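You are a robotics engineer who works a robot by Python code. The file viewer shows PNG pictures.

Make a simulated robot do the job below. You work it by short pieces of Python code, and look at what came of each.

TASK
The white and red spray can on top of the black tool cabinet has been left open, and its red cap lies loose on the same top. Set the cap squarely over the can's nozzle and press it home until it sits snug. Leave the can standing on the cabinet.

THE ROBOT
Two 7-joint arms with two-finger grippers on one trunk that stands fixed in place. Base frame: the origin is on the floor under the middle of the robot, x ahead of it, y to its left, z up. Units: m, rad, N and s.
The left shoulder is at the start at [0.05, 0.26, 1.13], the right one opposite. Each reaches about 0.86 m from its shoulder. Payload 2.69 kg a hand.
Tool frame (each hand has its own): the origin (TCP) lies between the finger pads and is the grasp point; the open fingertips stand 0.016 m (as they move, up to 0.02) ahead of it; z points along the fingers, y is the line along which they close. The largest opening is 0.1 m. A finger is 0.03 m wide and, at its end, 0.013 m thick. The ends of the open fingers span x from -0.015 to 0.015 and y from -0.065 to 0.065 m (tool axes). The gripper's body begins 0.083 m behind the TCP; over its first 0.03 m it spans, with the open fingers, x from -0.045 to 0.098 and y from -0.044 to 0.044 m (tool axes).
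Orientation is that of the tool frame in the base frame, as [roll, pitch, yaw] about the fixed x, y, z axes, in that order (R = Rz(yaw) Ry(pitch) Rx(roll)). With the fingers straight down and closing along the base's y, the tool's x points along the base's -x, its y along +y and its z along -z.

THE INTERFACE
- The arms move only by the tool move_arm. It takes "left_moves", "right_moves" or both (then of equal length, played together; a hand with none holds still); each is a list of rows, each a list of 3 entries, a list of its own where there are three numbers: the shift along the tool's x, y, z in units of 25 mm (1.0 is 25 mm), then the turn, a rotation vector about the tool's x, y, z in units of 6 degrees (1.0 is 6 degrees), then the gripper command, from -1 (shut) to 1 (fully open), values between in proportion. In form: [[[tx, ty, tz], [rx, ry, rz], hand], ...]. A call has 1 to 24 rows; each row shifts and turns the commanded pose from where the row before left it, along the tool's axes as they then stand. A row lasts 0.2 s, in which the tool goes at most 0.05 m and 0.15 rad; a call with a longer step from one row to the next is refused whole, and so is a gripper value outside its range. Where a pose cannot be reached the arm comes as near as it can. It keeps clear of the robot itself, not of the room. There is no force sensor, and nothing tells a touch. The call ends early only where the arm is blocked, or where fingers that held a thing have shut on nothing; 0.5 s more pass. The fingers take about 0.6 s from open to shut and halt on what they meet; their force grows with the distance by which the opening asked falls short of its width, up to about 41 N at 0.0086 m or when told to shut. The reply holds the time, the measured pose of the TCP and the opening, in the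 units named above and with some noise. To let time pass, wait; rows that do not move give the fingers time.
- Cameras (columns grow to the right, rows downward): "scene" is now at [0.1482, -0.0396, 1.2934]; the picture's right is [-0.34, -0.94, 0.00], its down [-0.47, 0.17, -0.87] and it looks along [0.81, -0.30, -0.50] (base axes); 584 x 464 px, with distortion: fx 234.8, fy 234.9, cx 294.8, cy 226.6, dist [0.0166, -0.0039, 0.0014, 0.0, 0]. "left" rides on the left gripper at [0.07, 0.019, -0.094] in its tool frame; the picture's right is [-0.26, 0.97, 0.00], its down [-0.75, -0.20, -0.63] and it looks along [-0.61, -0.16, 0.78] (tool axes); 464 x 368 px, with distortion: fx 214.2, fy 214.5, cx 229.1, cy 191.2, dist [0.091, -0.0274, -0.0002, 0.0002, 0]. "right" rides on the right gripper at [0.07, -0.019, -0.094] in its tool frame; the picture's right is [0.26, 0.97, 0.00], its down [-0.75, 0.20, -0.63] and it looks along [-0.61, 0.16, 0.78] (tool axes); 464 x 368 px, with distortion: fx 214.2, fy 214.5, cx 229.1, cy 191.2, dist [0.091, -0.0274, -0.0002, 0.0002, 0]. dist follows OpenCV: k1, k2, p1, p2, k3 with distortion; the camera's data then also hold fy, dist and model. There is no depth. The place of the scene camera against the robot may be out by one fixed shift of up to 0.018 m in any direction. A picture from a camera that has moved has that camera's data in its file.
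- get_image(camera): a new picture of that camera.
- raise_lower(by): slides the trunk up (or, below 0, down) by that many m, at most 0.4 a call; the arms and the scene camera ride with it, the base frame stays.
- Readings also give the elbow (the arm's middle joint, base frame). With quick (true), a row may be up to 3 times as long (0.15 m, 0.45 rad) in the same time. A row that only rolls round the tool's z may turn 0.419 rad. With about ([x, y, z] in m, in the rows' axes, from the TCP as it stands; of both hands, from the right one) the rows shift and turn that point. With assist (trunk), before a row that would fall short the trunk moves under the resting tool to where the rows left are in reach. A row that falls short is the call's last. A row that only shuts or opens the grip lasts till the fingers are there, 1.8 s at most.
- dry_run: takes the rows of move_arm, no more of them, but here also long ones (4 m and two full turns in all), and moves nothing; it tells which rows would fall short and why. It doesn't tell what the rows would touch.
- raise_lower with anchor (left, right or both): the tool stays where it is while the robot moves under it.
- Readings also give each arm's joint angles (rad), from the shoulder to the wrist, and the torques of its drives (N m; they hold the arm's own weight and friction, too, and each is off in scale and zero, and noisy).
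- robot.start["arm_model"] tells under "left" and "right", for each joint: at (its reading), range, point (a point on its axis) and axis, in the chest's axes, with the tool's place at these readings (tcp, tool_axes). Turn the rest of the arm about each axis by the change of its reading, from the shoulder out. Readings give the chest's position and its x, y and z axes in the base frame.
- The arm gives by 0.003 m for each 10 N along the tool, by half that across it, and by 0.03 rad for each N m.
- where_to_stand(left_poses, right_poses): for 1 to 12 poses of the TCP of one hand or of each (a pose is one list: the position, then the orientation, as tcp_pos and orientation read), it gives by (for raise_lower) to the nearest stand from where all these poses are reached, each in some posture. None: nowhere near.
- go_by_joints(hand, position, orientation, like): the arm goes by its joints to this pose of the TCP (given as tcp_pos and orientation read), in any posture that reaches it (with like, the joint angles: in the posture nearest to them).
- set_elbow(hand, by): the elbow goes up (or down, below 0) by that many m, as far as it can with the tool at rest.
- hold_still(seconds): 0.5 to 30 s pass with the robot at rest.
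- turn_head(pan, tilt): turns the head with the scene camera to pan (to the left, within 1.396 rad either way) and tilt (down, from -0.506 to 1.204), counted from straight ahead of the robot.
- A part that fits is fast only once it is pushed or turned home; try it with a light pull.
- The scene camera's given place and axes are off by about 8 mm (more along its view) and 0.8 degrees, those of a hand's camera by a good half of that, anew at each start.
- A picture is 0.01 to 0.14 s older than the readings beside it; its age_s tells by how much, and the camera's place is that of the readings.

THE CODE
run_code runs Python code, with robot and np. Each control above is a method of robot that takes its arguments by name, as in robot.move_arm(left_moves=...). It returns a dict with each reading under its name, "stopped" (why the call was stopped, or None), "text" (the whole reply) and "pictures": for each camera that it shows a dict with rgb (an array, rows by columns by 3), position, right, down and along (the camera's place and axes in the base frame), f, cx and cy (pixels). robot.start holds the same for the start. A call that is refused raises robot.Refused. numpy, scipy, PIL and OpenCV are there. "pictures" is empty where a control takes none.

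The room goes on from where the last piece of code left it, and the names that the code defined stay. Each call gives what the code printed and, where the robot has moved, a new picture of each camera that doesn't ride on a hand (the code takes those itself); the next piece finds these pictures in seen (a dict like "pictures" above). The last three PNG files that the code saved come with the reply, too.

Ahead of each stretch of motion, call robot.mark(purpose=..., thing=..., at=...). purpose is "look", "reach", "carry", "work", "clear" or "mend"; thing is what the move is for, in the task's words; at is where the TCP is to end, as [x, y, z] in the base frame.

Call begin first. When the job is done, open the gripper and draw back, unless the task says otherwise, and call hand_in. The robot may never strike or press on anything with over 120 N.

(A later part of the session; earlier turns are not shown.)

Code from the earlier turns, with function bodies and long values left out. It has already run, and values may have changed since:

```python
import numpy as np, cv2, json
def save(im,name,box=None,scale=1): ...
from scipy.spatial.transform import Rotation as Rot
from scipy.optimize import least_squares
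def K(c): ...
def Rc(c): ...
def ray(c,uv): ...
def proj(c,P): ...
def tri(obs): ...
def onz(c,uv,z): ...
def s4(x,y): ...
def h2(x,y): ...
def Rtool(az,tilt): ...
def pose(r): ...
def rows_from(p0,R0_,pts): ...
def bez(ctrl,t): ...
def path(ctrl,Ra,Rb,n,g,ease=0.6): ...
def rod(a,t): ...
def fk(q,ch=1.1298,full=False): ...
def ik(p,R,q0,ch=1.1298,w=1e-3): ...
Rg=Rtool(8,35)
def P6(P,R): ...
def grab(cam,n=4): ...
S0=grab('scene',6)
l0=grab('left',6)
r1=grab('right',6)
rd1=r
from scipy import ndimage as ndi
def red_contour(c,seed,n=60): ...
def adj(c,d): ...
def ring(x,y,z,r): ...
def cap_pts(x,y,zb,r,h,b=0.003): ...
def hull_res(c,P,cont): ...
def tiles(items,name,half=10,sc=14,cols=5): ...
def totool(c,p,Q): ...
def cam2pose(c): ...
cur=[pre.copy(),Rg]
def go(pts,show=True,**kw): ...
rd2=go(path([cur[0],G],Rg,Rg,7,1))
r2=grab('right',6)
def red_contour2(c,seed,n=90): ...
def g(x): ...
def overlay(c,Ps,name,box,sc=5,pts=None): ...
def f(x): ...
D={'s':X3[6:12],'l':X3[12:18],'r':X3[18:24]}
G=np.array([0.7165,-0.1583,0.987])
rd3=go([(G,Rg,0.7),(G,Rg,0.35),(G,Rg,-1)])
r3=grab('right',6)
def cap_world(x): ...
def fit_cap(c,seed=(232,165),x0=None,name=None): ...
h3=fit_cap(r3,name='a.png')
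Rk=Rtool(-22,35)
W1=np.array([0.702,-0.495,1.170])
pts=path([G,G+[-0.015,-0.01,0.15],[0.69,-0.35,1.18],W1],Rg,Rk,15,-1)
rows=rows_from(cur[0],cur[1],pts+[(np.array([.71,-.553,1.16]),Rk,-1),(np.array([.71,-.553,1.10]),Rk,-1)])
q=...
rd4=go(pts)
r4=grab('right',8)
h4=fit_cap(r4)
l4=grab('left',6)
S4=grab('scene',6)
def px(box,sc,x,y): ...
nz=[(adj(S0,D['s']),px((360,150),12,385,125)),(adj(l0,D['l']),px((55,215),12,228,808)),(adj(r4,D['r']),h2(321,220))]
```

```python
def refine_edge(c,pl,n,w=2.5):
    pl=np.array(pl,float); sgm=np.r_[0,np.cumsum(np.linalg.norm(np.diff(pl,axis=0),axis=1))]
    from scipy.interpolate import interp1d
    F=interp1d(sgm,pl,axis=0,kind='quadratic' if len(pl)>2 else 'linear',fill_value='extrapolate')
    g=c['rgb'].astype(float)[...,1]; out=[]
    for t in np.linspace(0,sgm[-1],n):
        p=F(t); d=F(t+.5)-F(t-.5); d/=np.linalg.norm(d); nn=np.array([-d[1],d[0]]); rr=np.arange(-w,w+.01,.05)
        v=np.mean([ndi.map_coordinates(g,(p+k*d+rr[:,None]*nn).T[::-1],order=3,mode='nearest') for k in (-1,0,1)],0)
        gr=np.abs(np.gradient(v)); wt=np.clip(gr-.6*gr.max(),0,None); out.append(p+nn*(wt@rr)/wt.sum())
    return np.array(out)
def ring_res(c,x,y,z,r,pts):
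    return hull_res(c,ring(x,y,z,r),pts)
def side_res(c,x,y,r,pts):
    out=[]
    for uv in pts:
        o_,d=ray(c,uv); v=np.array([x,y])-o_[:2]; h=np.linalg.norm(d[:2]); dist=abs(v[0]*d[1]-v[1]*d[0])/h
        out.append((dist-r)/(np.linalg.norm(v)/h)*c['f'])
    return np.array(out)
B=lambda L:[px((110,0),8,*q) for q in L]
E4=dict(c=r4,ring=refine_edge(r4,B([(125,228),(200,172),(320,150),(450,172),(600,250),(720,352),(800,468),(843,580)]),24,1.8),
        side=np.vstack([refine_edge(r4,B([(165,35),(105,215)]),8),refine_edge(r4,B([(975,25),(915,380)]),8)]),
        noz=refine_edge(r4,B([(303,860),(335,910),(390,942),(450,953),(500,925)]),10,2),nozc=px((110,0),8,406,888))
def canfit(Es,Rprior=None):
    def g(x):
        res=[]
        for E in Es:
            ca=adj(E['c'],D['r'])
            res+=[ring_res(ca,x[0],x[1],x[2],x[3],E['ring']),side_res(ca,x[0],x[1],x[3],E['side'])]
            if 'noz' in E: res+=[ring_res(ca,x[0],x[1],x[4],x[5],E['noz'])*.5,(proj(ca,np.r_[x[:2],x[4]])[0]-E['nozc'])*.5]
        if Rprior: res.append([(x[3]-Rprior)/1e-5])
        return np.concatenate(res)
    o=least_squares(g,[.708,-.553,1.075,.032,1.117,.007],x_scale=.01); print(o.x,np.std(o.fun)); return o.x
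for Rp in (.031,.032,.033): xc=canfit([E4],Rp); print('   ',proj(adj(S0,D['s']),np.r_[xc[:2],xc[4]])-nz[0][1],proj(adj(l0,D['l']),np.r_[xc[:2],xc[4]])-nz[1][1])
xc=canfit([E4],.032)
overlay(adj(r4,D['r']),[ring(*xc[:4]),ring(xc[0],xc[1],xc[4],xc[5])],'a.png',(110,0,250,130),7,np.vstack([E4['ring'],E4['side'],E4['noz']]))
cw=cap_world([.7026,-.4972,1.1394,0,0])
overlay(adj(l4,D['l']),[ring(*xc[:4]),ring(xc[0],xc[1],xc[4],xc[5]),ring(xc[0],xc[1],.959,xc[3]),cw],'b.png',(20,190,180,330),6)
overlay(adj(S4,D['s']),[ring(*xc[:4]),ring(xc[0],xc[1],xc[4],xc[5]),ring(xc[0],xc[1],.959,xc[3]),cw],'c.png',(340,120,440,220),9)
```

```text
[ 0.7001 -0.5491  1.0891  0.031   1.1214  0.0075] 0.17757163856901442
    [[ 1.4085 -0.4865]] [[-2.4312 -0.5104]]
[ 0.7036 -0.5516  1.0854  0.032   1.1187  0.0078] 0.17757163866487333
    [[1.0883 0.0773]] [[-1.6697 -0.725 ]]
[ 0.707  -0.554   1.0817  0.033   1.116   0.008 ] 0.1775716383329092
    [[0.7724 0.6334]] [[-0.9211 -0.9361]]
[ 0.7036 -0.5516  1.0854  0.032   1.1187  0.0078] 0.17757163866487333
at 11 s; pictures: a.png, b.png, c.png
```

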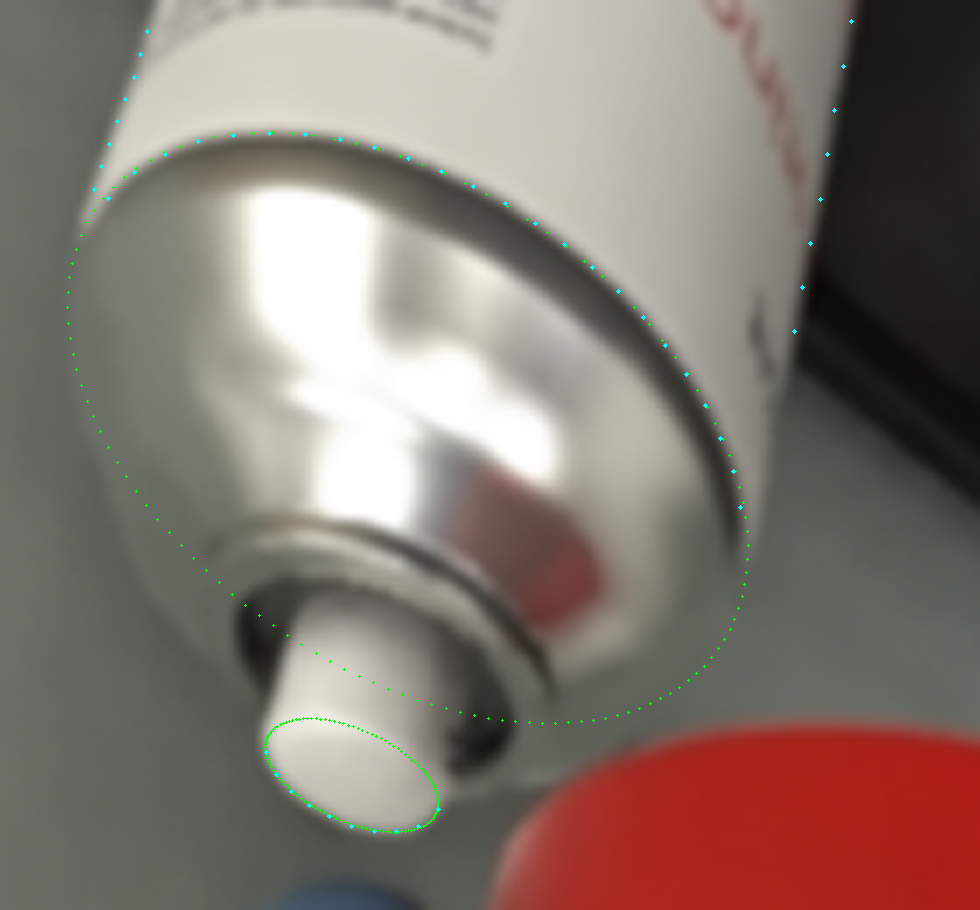

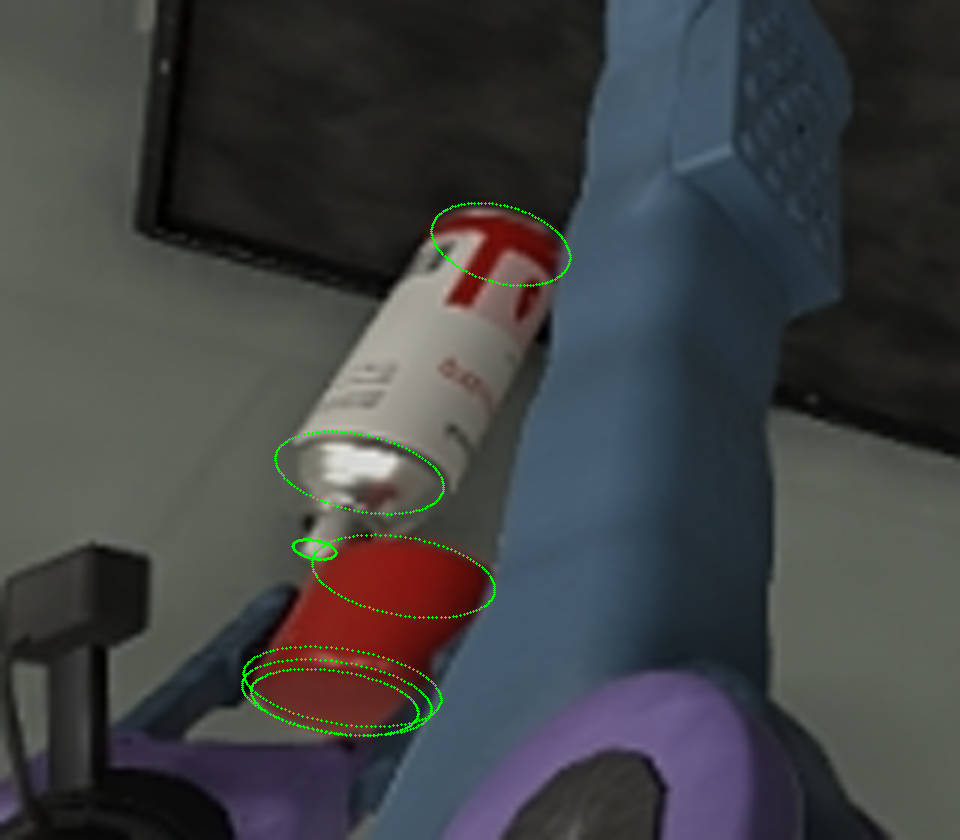

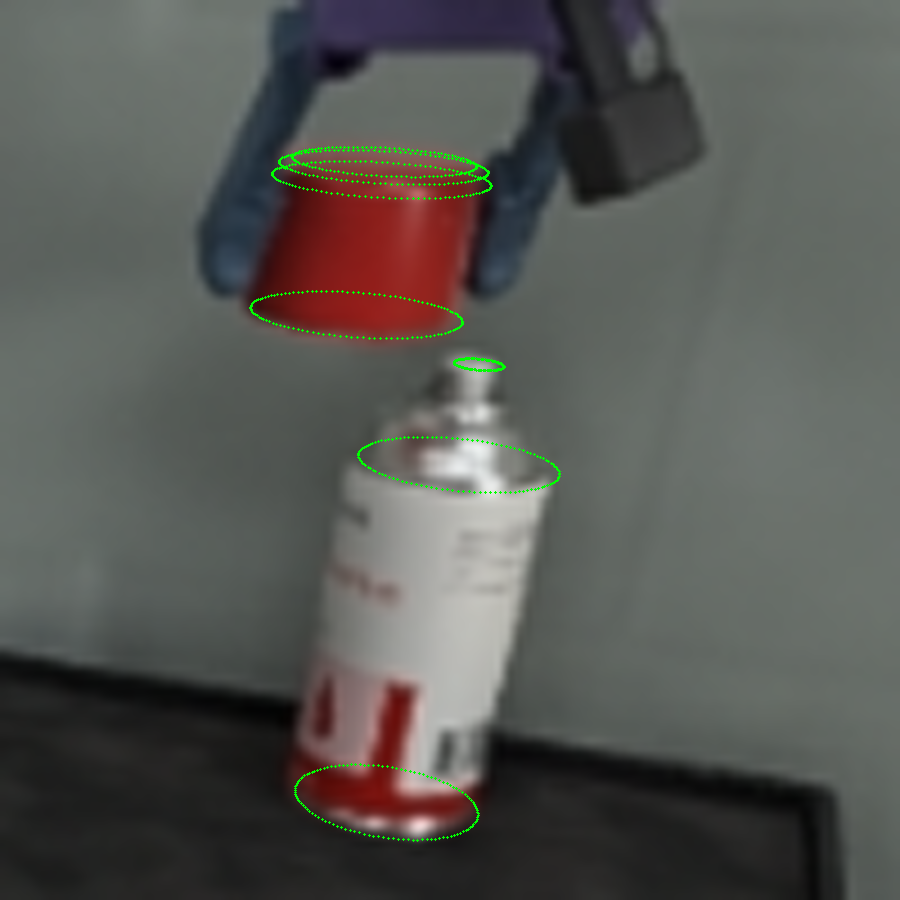

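```python
p3,Q3=cam2pose(r3); a_tool=Q3.inv().apply([0,0,1]); c_tool=(h3[0]+h4[0])/2
print(a_tool,c_tool)
def level(Q,a=None):
    a=Q.apply(a_tool if a is None else a); v=np.cross(a,[0,0,1]); return Rot.from_rotvec(v)*Q
p4,Q4=cam2pose(r4); cur[0],cur[1]=p4,Q4
Rl=level(Q4)
W2=np.array([.707,-.554,1.125])-Rl.apply(c_tool)
rd5=go(path([p4,np.r_[W2[:2]*.75+p4[:2]*.25,p4[2]],W2],Q4,Rl,5,-1))
r5=grab('right',10); save(r5,'r5.png',(140,0,320,150),6)
h5=fit_cap(r5); p5,Q5=cam2pose(r5); print(p5-W2,(Q5*Rl.inv()).as_rotvec())
l5=grab('left',6); S5=grab('scene',6)
save(l5,'l5.png',(20,210,140,330),7); save(S5,'s5.png',(340,120,440,220),9)
```

```text
[-0.5729  0.0026 -0.8196] [ 0.015  -0.0009  0.0246]
stopped None t 12.7 p [ 0.7065 -0.5514  1.1552] err [0.0009 0.0012 0.0014] rot [-0.0035 -0.005  -0.0059] w 0.0658 
 q [1.892, 0.712, -1.517, 0.63, -1.819, 1.335, -2.852] tau [13.8, -2.36, 2.71, 0.44, -0.2, -0.52, -0.04] chest [-0.0001, -0.0001, 1.1298]
cap rim centre [ 0.7074 -0.5532  1.127 ] tilt deg [-0.7899 -0.0116] rms 1.4899690490668878 | in tool [ 0.0149 -0.001   0.0249] [-0.5722  0.0149 -0.82  ]
[0.0001 0.0011 0.0021] [-0.0021 -0.0041 -0.008 ]
at 13 s; pictures: scene, r5.png, l5.png, s5.png
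```

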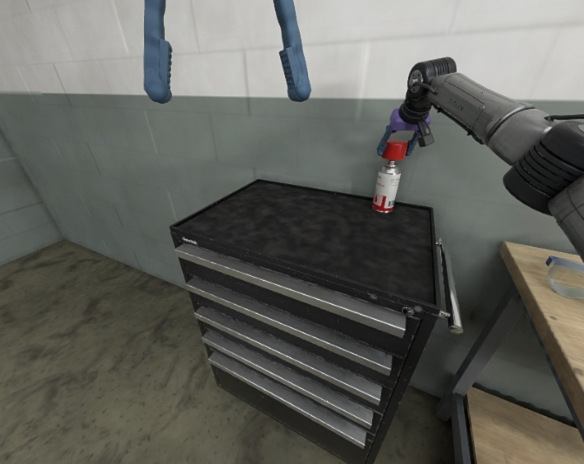

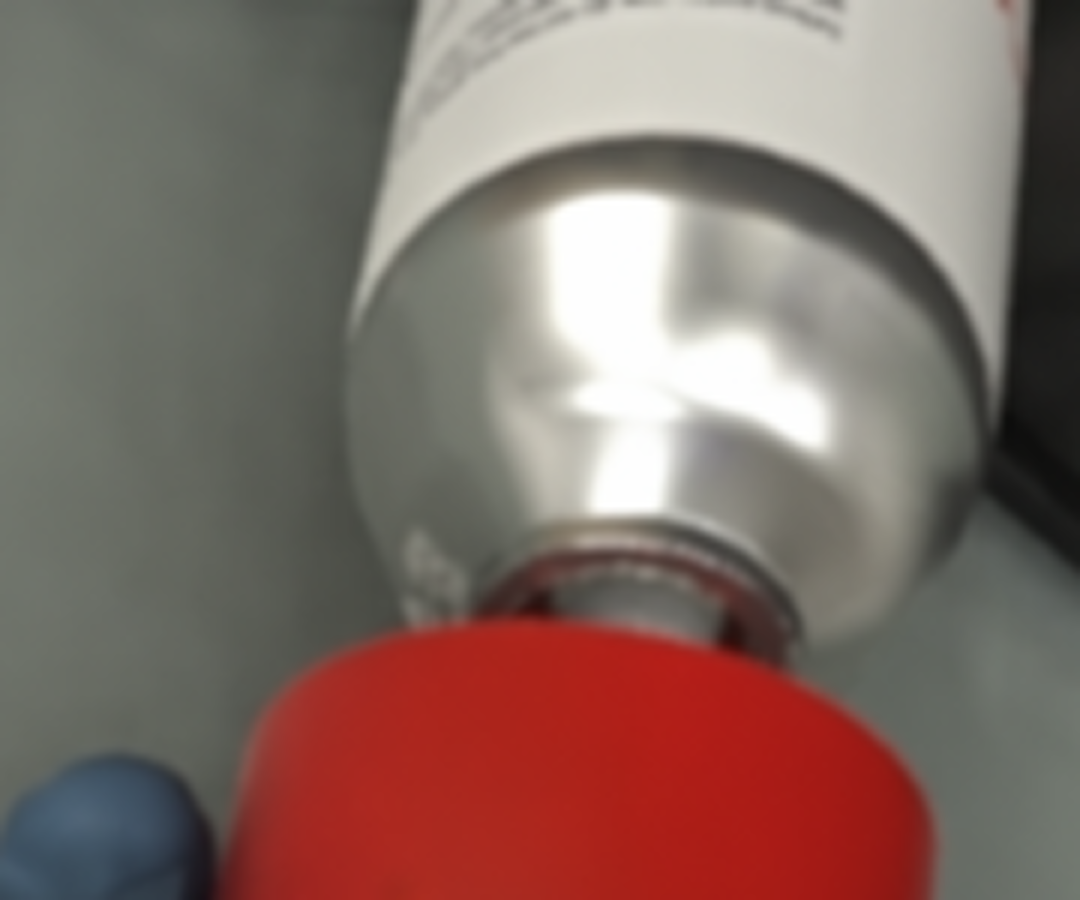

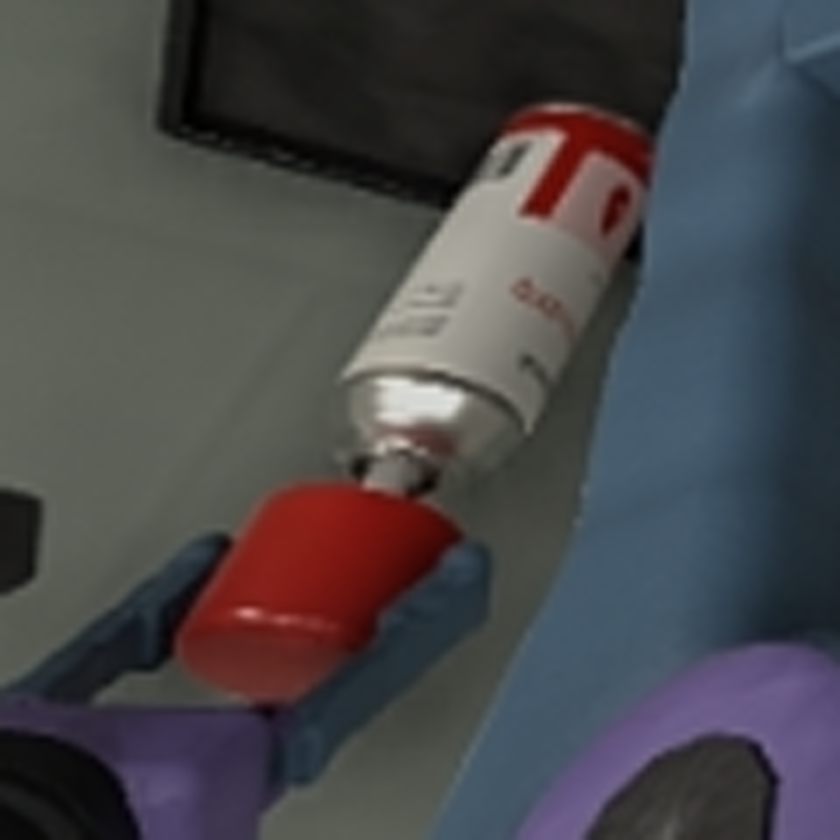

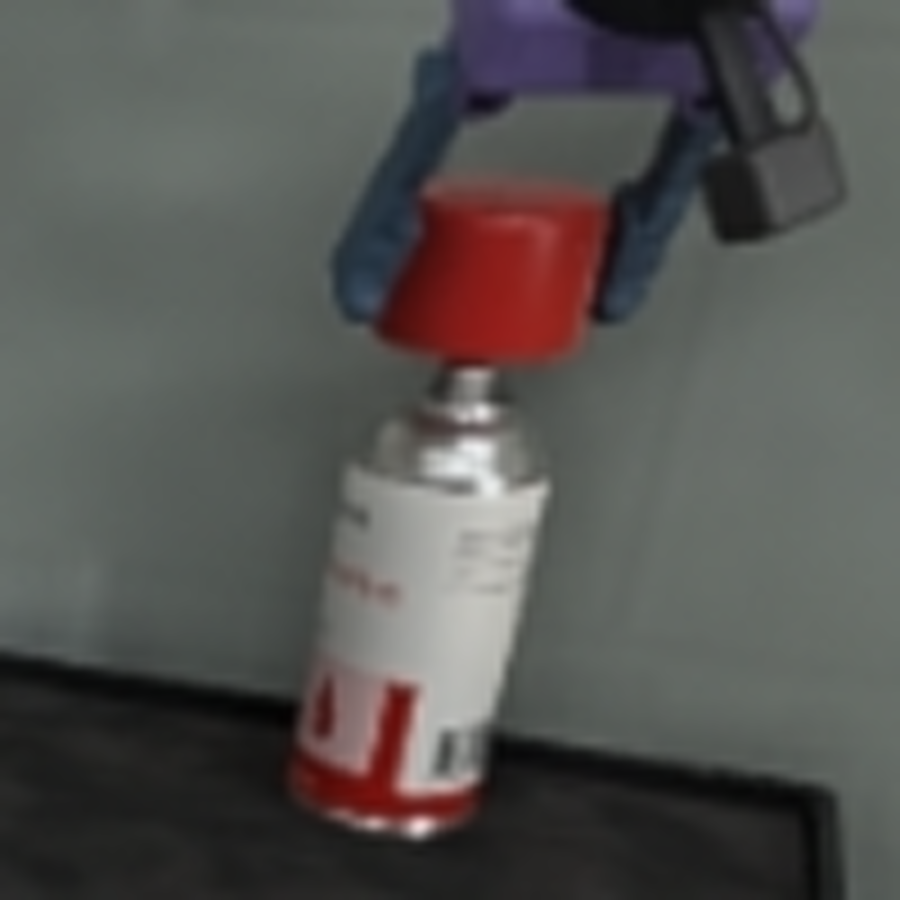

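```python
B=lambda L:[px((140,0),6,*q) for q in L]
E5=dict(c=r5,ring=refine_edge(r5,B([(378,288),(450,205),(550,153),(660,135),(780,152),(880,205),(950,280),(985,365)]),28,1.8),
        side=np.vstack([refine_edge(r5,B([(392,170),(362,295)]),8),refine_edge(r5,B([(1024,100),(1006,380)]),8)]))
xc=canfit([E4,E5])
for Rp in (.032,.033,.034): canfit([E5],Rp)
rim5=p5+Q5.apply(c_tool); print(rim5)
cw=cap_world(np.r_[rim5,0,0])
overlay(adj(r5,D['r']),[ring(*xc[:4]),cw],'a.png',(140,0,320,240),4,np.vstack([E5['ring'],E5['side']]))
overlay(adj(l5,D['l']),[ring(*xc[:4]),ring(xc[0],xc[1],.959,xc[3]),cw[:240]],'b.png',(35,215,125,320),10)
overlay(adj(S5,D['s']),[ring(*xc[:4]),ring(xc[0],xc[1],.959,xc[3]),cw[:240]],'c.png',(360,130,425,220),12)
```

```text
[ 0.7027 -0.5506  1.087   0.0316  1.1195  0.0077] 0.6148484750469065
[ 0.7039 -0.5508  1.0863  0.032   1.117   0.007 ] 0.2236654669180992
[ 0.7072 -0.5515  1.0831  0.033   1.117   0.007 ] 0.22366534659932832
[ 0.7105 -0.5521  1.0798  0.034   1.117   0.007 ] 0.22366597944388428
[ 0.7072 -0.553   1.1272]
at 13 s; pictures: a.png, b.png, c.png
```

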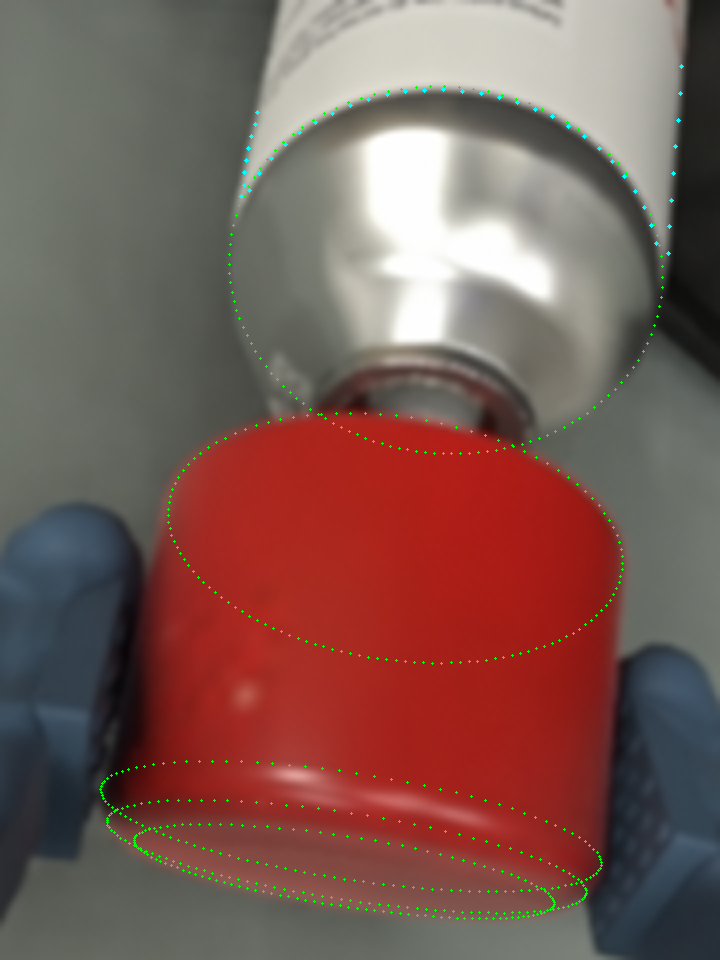

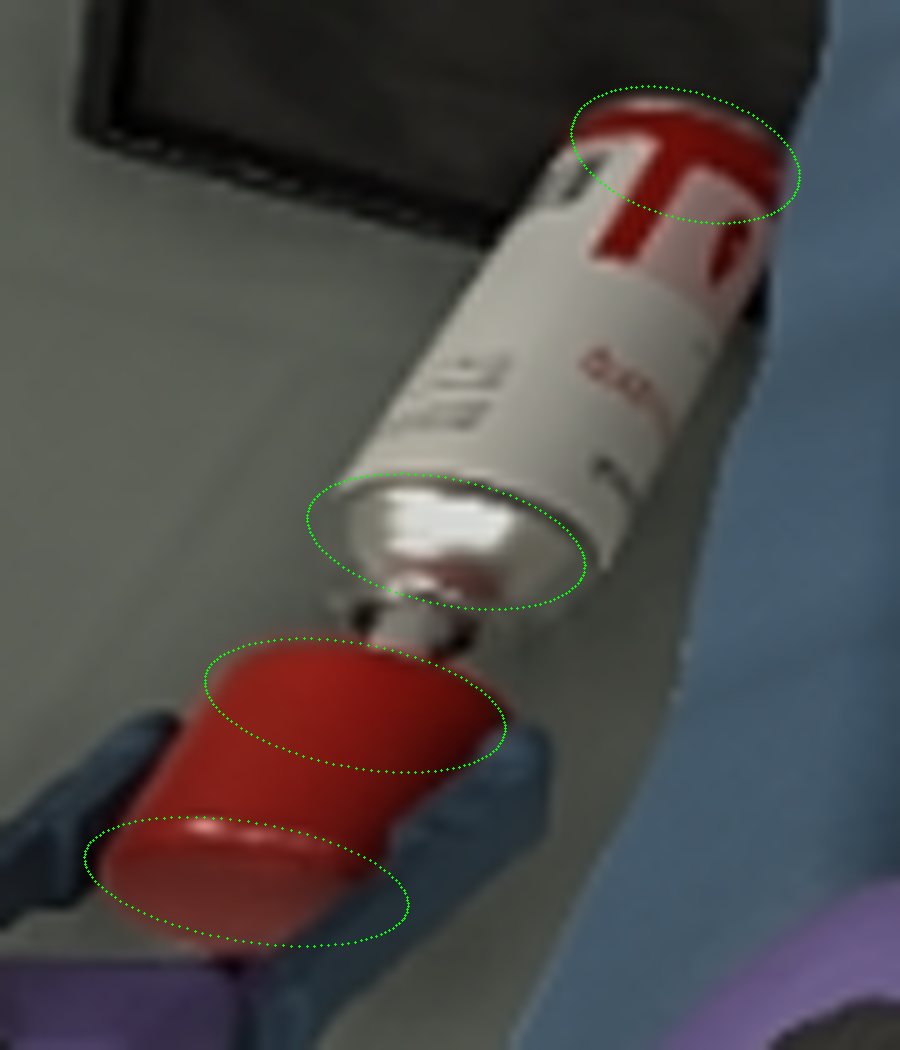

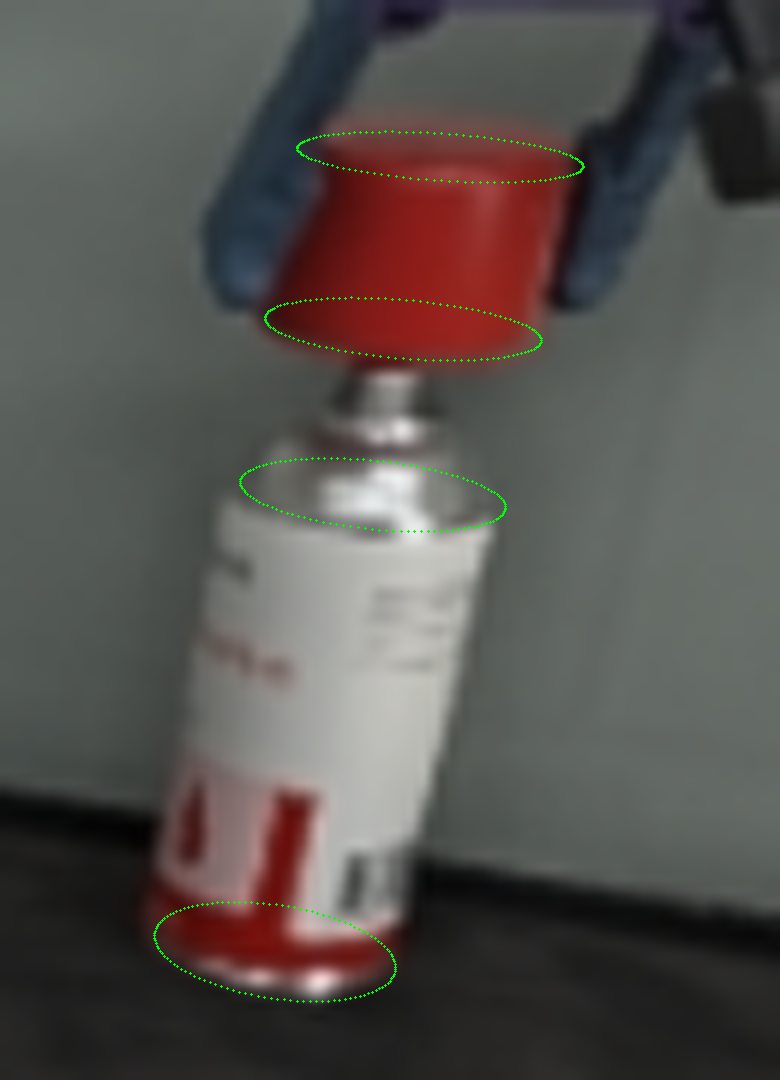

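```python
def luma(c): return c['rgb'].astype(float)@[.299,.587,.114]
def edge_at(c,P,N,w=2.0,g=None):
    g=luma(c) if g is None else g; out=[];st=[]
    for p,nn in zip(P,N):
        d=np.array([nn[1],-nn[0]]); rr=np.arange(-w,w+.01,.05)
        v=np.mean([ndi.map_coordinates(g,(p+k*d+rr[:,None]*nn).T[::-1],order=3,mode='nearest') for k in (-.5,.5)],0)
        gr=np.abs(np.gradient(v)); wt=np.clip(gr-.6*gr.max(),0,None); out.append(p+nn*(wt@rr)/wt.sum()); st.append(gr.max()*20)
    return np.array(out),np.array(st)
def asY(c):
    c2=dict(c); c2['rgb']=np.repeat(luma(c)[...,None],3,2); return c2
Bl=lambda L:[px((35,215),10,*q) for q in L]; Bs=lambda L:[px((360,130),12,*q) for q in L]
El=dict(c=l5,ring=refine_edge(asY(l5),Bl([(385,474),(450,476),(520,497),(580,533)]),10,1.0),
   side=np.vstack([refine_edge(asY(l5),Bl([(470,285),(352,465)]),12,2),refine_edge(asY(l5),Bl([(718,350),(618,535)]),12,2)]))
Es=dict(c=S5,side=np.vstack([refine_edge(asY(S5),Bs([(205,590),(172,770)]),12,2),refine_edge(asY(S5),Bs([(485,560),(432,830)]),12,2)]))
Cl=np.vstack([refine_edge(asY(l5),Bl([(185,710),(215,668),(270,643),(340,640)]),8,1.5),refine_edge(asY(l5),Bl([(455,668),(480,684),(503,708)]),4,1.5)])
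for nm,c,box,sc in (('b.png',l5,(40,240,115,315),13),('c.png',S5,(370,135,415,200),15)):
    y=luma(c); y=np.clip((y-20)*1.6,0,255).astype(np.uint8); cc=dict(c); cc['rgb']=np.repeat(y[...,None],3,2)
    overlay(cc,[],nm,box,sc,np.vstack([El['ring'],El['side'],Cl]) if c is l5 else Es['side'])
for rd,c in ((rd1,r1),(rd2,r2),(rd3,r3),(rd4,r4),(rd5,r5)):
    p,Q=cam2pose(c); pr,Qr=pose(rd); pf,Rf=fk(np.array(rd['right_joint angles']))
    print(pr-p,pf-p,(Qr*Q.inv()).as_rotvec(),(Rot.from_matrix(Rf)*Q.inv()).as_rotvec())
print([robot.get_image(camera='right')['pictures']['right']['position'] for _ in range(3)])
```

```text
[ 0.0009 -0.      0.0005] [0.0006 0.0003 0.0009] [-0.0001  0.0012  0.0025] [ 0.0006 -0.0001  0.003 ]
[-0.0001  0.0012 -0.0007] [-0.0001  0.0004 -0.0005] [-0.0002  0.001   0.001 ] [-0.0002  0.0006  0.0006]
[ 0.0021 -0.001  -0.0011] [ 0.0016 -0.0015 -0.0005] [0.0003 0.0001 0.0019] [-0.0011 -0.      0.0005]
[-0.0004  0.0009  0.0002] [0.0004 0.0008 0.0015] [-0.0008 -0.0002  0.0012] [-0.0012 -0.0007  0.0016]
[ 0.0007  0.0001 -0.0007] [ 0.0002 -0.0003 -0.001 ] [-0.0013 -0.0009  0.0022] [-0.0024  0.0032  0.0011]
[array([ 0.5953, -0.5265,  1.1927]), array([ 0.5953, -0.5265,  1.1927]), array([ 0.5953, -0.5265,  1.1927])]
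at 13 s; pictures: b.png, c.png
```

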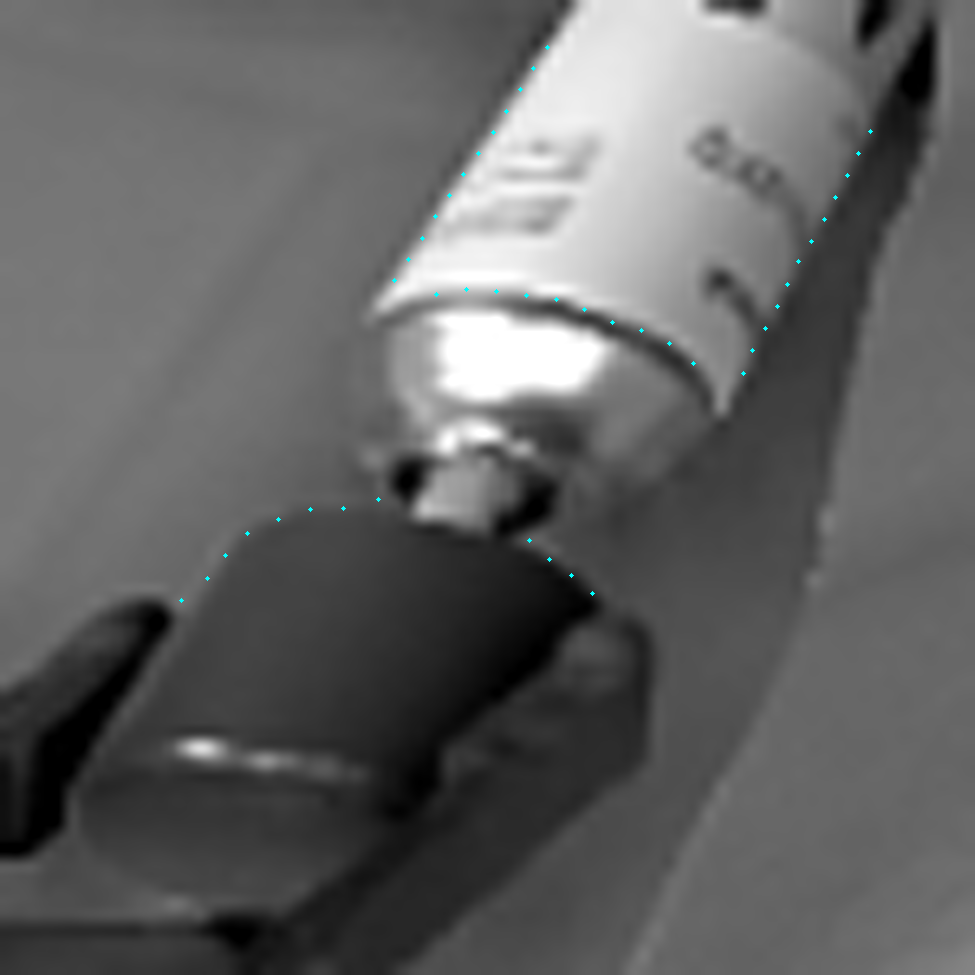

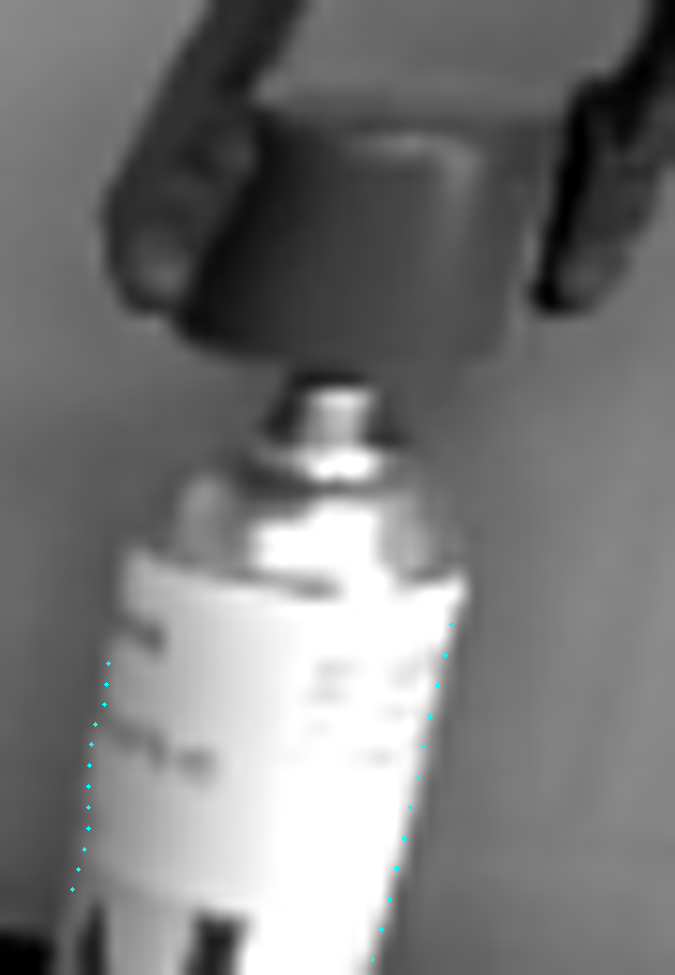

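```python
def cap_ct(c,k):
    ca=adj(c,D[k]); ct=red_contour2(c,proj(ca,rim5+[0,0,.02])[0],72); return ct
cl=cap_ct(l5,'l'); cs=cap_ct(S5,'s')
# keep the unoccluded parts only
ang=np.arange(72)*5
kl=((ang>=205)&(ang<=335))|((ang>=105)&(ang<=150)); ks=((ang>=15)&(ang<=145))|((ang>=240)&(ang<=305))
def g(x):
    X,Y,Z,R=x[:4]; cl_=adj(l5,D['l']+np.r_[0,0,0,x[4:7]]); cs_=adj(S5,D['s']+np.r_[0,0,0,x[7:10]]); c4=adj(r4,D['r']+x[10:16]); c5=adj(r5,D['r'])
    res=[ring_res(c5,X,Y,Z,R,E5['ring'])/.6,side_res(c5,X,Y,R,E5['side'])/.6,ring_res(c4,X,Y,Z,R,E4['ring'])/.6,side_res(c4,X,Y,R,E4['side'])/.6,
         ring_res(cl_,X,Y,Z,R,El['ring'])/.6,(side_res(cl_,X,Y,R,El['side'])-x[18])/.5,(side_res(cs_,X,Y,R,Es['side'])-x[19])/.6,
         (hull_res(cl_,cw,cl[kl])-x[16])/.7,hull_res(cl_,cw,np.delete(Cl,7,0))/.6,(hull_res(cs_,cw,cs[ks])-x[17])/.7,
         x[4:10]/.005,x[10:16]/np.r_[[.001]*3,[.002]*3],x[16:20]/.3]
    return np.concatenate(res)
o=least_squares(g,np.r_[.707,-.552,1.083,.033,np.zeros(16)],x_scale=.01,loss='soft_l1')
print(o.x,np.std(o.fun),np.sqrt(np.diag(np.linalg.inv(o.jac.T@o.jac)))[:4]); XC=o.x.copy()
overlay(adj(l5,D['l']+np.r_[0,0,0,XC[4:7]]),[ring(*XC[:4]),ring(XC[0],XC[1],.959,XC[3]),cw],'b.png',(35,215,125,320),10,cl[kl])
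overlay(adj(S5,D['s']+np.r_[0,0,0,XC[7:10]]),[ring(*XC[:4]),ring(XC[0],XC[1],.959,XC[3]),cw],'c.png',(360,130,425,220),12,cs[ks])
```

```text
[ 0.7037 -0.5507  1.0865  0.0319 -0.0018 -0.0019  0.0046  0.0018  0.0025
  0.0001  0.0004  0.0007  0.0003 -0.0003  0.0003  0.     -0.0729 -0.3002
 -0.0307 -0.0871] 0.32856860530118714 [0.0006 0.0002 0.0006 0.0002]
at 13 s; pictures: b.png, c.png
```

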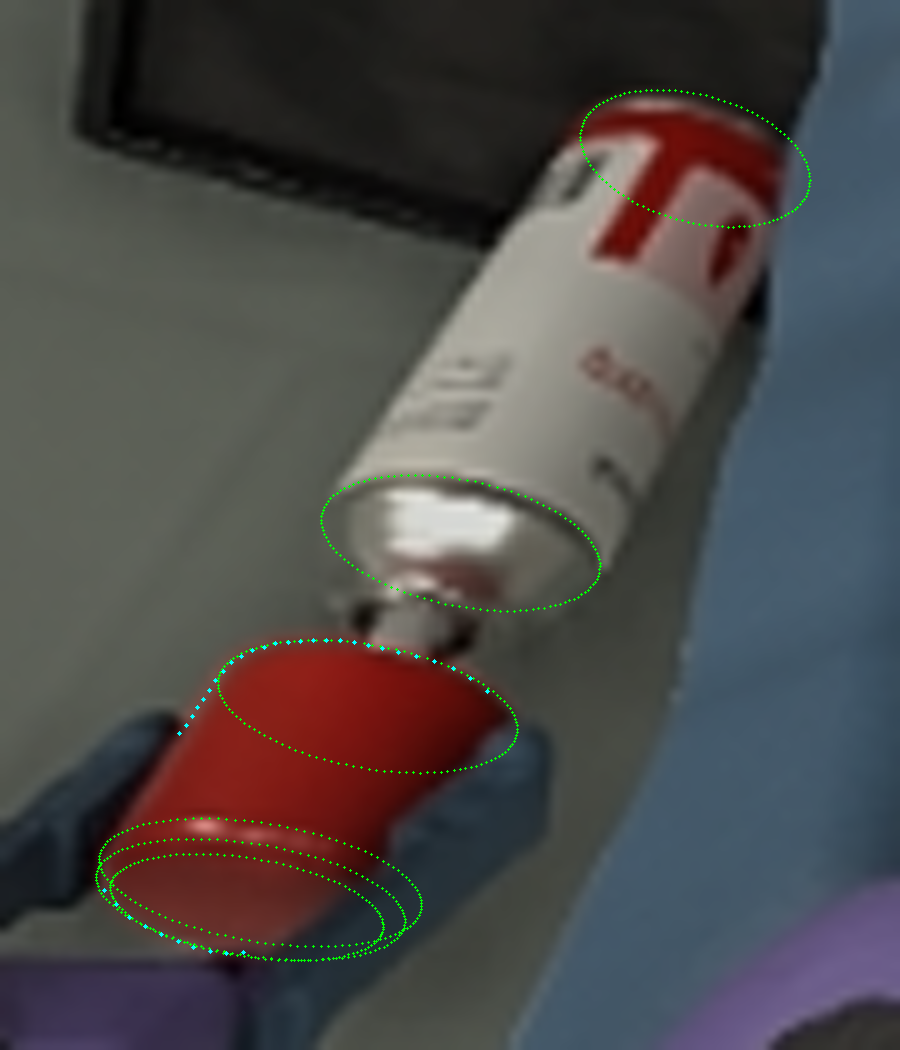

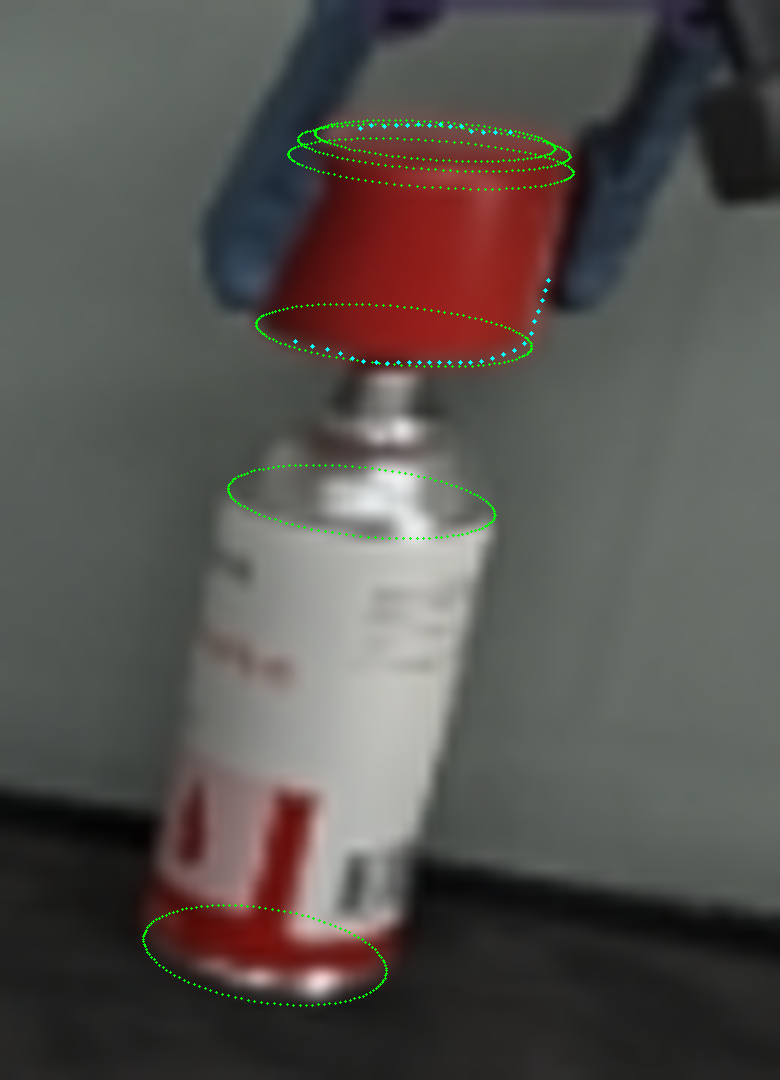

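```python
cl_=adj(l5,D['l']+np.r_[0,0,0,XC[4:7]]); cs_=adj(S5,D['s']+np.r_[0,0,0,XC[7:10]]); c5=adj(r5,D['r']); c4=adj(r4,D['r']+XC[10:16])
X,Y,Z,R=XC[:4]
for nm,c,E in (('l',cl_,El),('s',cs_,Es),('r5',c5,E5),('r4',c4,E4)):
    print(nm,np.round(side_res(c,X,Y,R,E['side']),2))
    if 'ring' in E: print('  ring',np.round(ring_res(c,X,Y,Z,R,E['ring']),2))
print(np.round(hull_res(cl_,cw,cl[kl]),2),np.round(hull_res(cl_,cw,Cl),2),np.round(hull_res(cs_,cw,cs[ks]),2),sep='\n')
# cap rim in hand camera by the same edge finder
rimE=refine_edge(r5,B([(262,722),(310,668),(380,634)]),8,2); rimE=np.vstack([rimE,refine_edge(r5,B([(830,702),(890,752),(930,820)]),8,2)])
print(np.round(hull_res(c5,cw,rimE),2))
```

```text
l [ 0.1   0.1   0.07  0.02 -0.02  0.02  0.03  0.03  0.01 -0.07 -0.08 -0.07
 -0.17 -0.13 -0.12 -0.08 -0.07 -0.08 -0.21 -0.12 -0.02 -0.   -0.06  0.11]
  ring [ 0.05  0.22  0.2   0.08  0.18 -0.02 -0.22  0.09  0.28  0.28]
s [ 0.17  0.07 -0.05  0.25  0.28  0.12 -0.04 -0.27 -0.51 -0.49 -0.33 -0.21
 -0.22 -0.15 -0.21 -0.17 -0.18 -0.04 -0.08  0.   -0.06 -0.06 -0.1  -0.19]
r5 [ 0.21  0.18  0.28  0.35  0.34  0.14 -0.29 -0.12  0.14  0.31  0.24  0.22
  0.28  0.25  0.3   0.5 ]
  ring [-0.41 -0.24 -0.21 -0.12 -0.08  0.01 -0.08  0.03  0.08  0.01  0.03  0.06
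  0.06  0.09  0.14  0.14  0.04  0.1   0.13 -0.03  0.02 -0.05 -0.06 -0.22
 -0.26 -0.32 -0.46 -0.52]
r4 [ 0.24  0.14  0.06  0.11  0.15  0.17  0.18  0.12 -0.06  0.02 -0.06  0.1
  0.25  0.09  0.09  0.14]
  ring [-0.59 -0.31 -0.24 -0.09 -0.08 -0.05  0.08  0.2   0.15  0.19  0.1   0.19
  0.24  0.12  0.08  0.07  0.06  0.06 -0.04 -0.12 -0.19 -0.32 -0.31 -0.59]
[-0.45 -0.06  0.15  0.19  0.06  0.07  0.05 -0.05 -0.3  -0.43  0.01 -0.08
 -0.15 -0.02 -0.08 -0.13 -0.1  -0.18 -0.22 -0.22 -0.14 -0.12 -0.01 -0.03
 -0.08  0.01  0.04  0.1  -0.01 -0.1  -0.18 -0.18 -0.09 -0.02  0.05 -0.11
 -0.28]
[ 0.31 -0.37 -0.54 -0.52 -0.34 -0.03 -0.09  0.73  0.42 -0.18 -0.32 -0.21]
[ 0.05 -0.02 -0.06 -0.18 -0.3  -0.32 -0.7  -0.74 -0.65 -0.48 -0.34 -0.35
 -0.32 -0.35 -0.34 -0.39 -0.3  -0.27 -0.2  -0.1  -0.07 -0.03 -0.16 -0.36
 -0.48 -0.53 -0.51 -0.6  -0.37 -0.48 -0.39 -0.37 -0.33 -0.34 -0.23 -0.27
 -0.19 -0.56 -0.52 -0.36 -0.1 ]
[-0.51 -0.34 -0.32 -0.36 -0.4  -0.32 -0.45 -0.5  -0.31 -0.31 -0.33 -0.21
 -0.24 -0.19 -0.04  0.07]
at 13 s; pictures: none, as the robot has not moved
```

```python
cur[0],cur[1]=p5,Q5
tgt=np.array([.7042,-.5508,1.101]); W3=p5+(tgt-rim5)
robot.mark(purpose='carry',thing='red cap',at=[float(v) for v in W3])
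rd6=go(path([p5,np.r_[W3[:2],p5[2]-.01],W3],Q5,Q5,4,-1))
r6=grab('right',8); save(r6,'r6.png',(140,0,320,150),6)
h6=fit_cap(r6); p6,Q6=cam2pose(r6); print(p6-W3,(Q6*Q5.inv()).as_rotvec(),Q6.apply(a_tool))
l6=grab('left',6); S6=grab('scene',6)
save(l6,'l6.png',(35,215,125,320),10); save(S6,'s6.png',(360,130,425,220),12)
```

```text
stopped None t 14.0 p [ 0.7024 -0.5506  1.1288] err [-0.0003 -0.0013 -0.001 ] rot [-0.0017  0.0004  0.0096] w 0.0658 
 q [1.848, 0.78, -1.52, 0.756, -1.822, 1.304, -2.793] tau [13.96, -2.53, 3.35, 0.42, -0.23, -0.41, 0.02] chest [-0.0001, -0.0002, 1.1298]
cap rim centre [ 0.704  -0.5527  1.1001] tilt deg [-0.765  0.541] rms 1.46315929737231 | in tool [ 0.0149 -0.001   0.0247] [-0.5784  0.0165 -0.8156]
[-0.0002 -0.0018 -0.0009] [-0.0009  0.0021  0.0085] [-0.002  0.003  1.   ]
at 14 s; pictures: scene, r6.png, l6.png, s6.png
```

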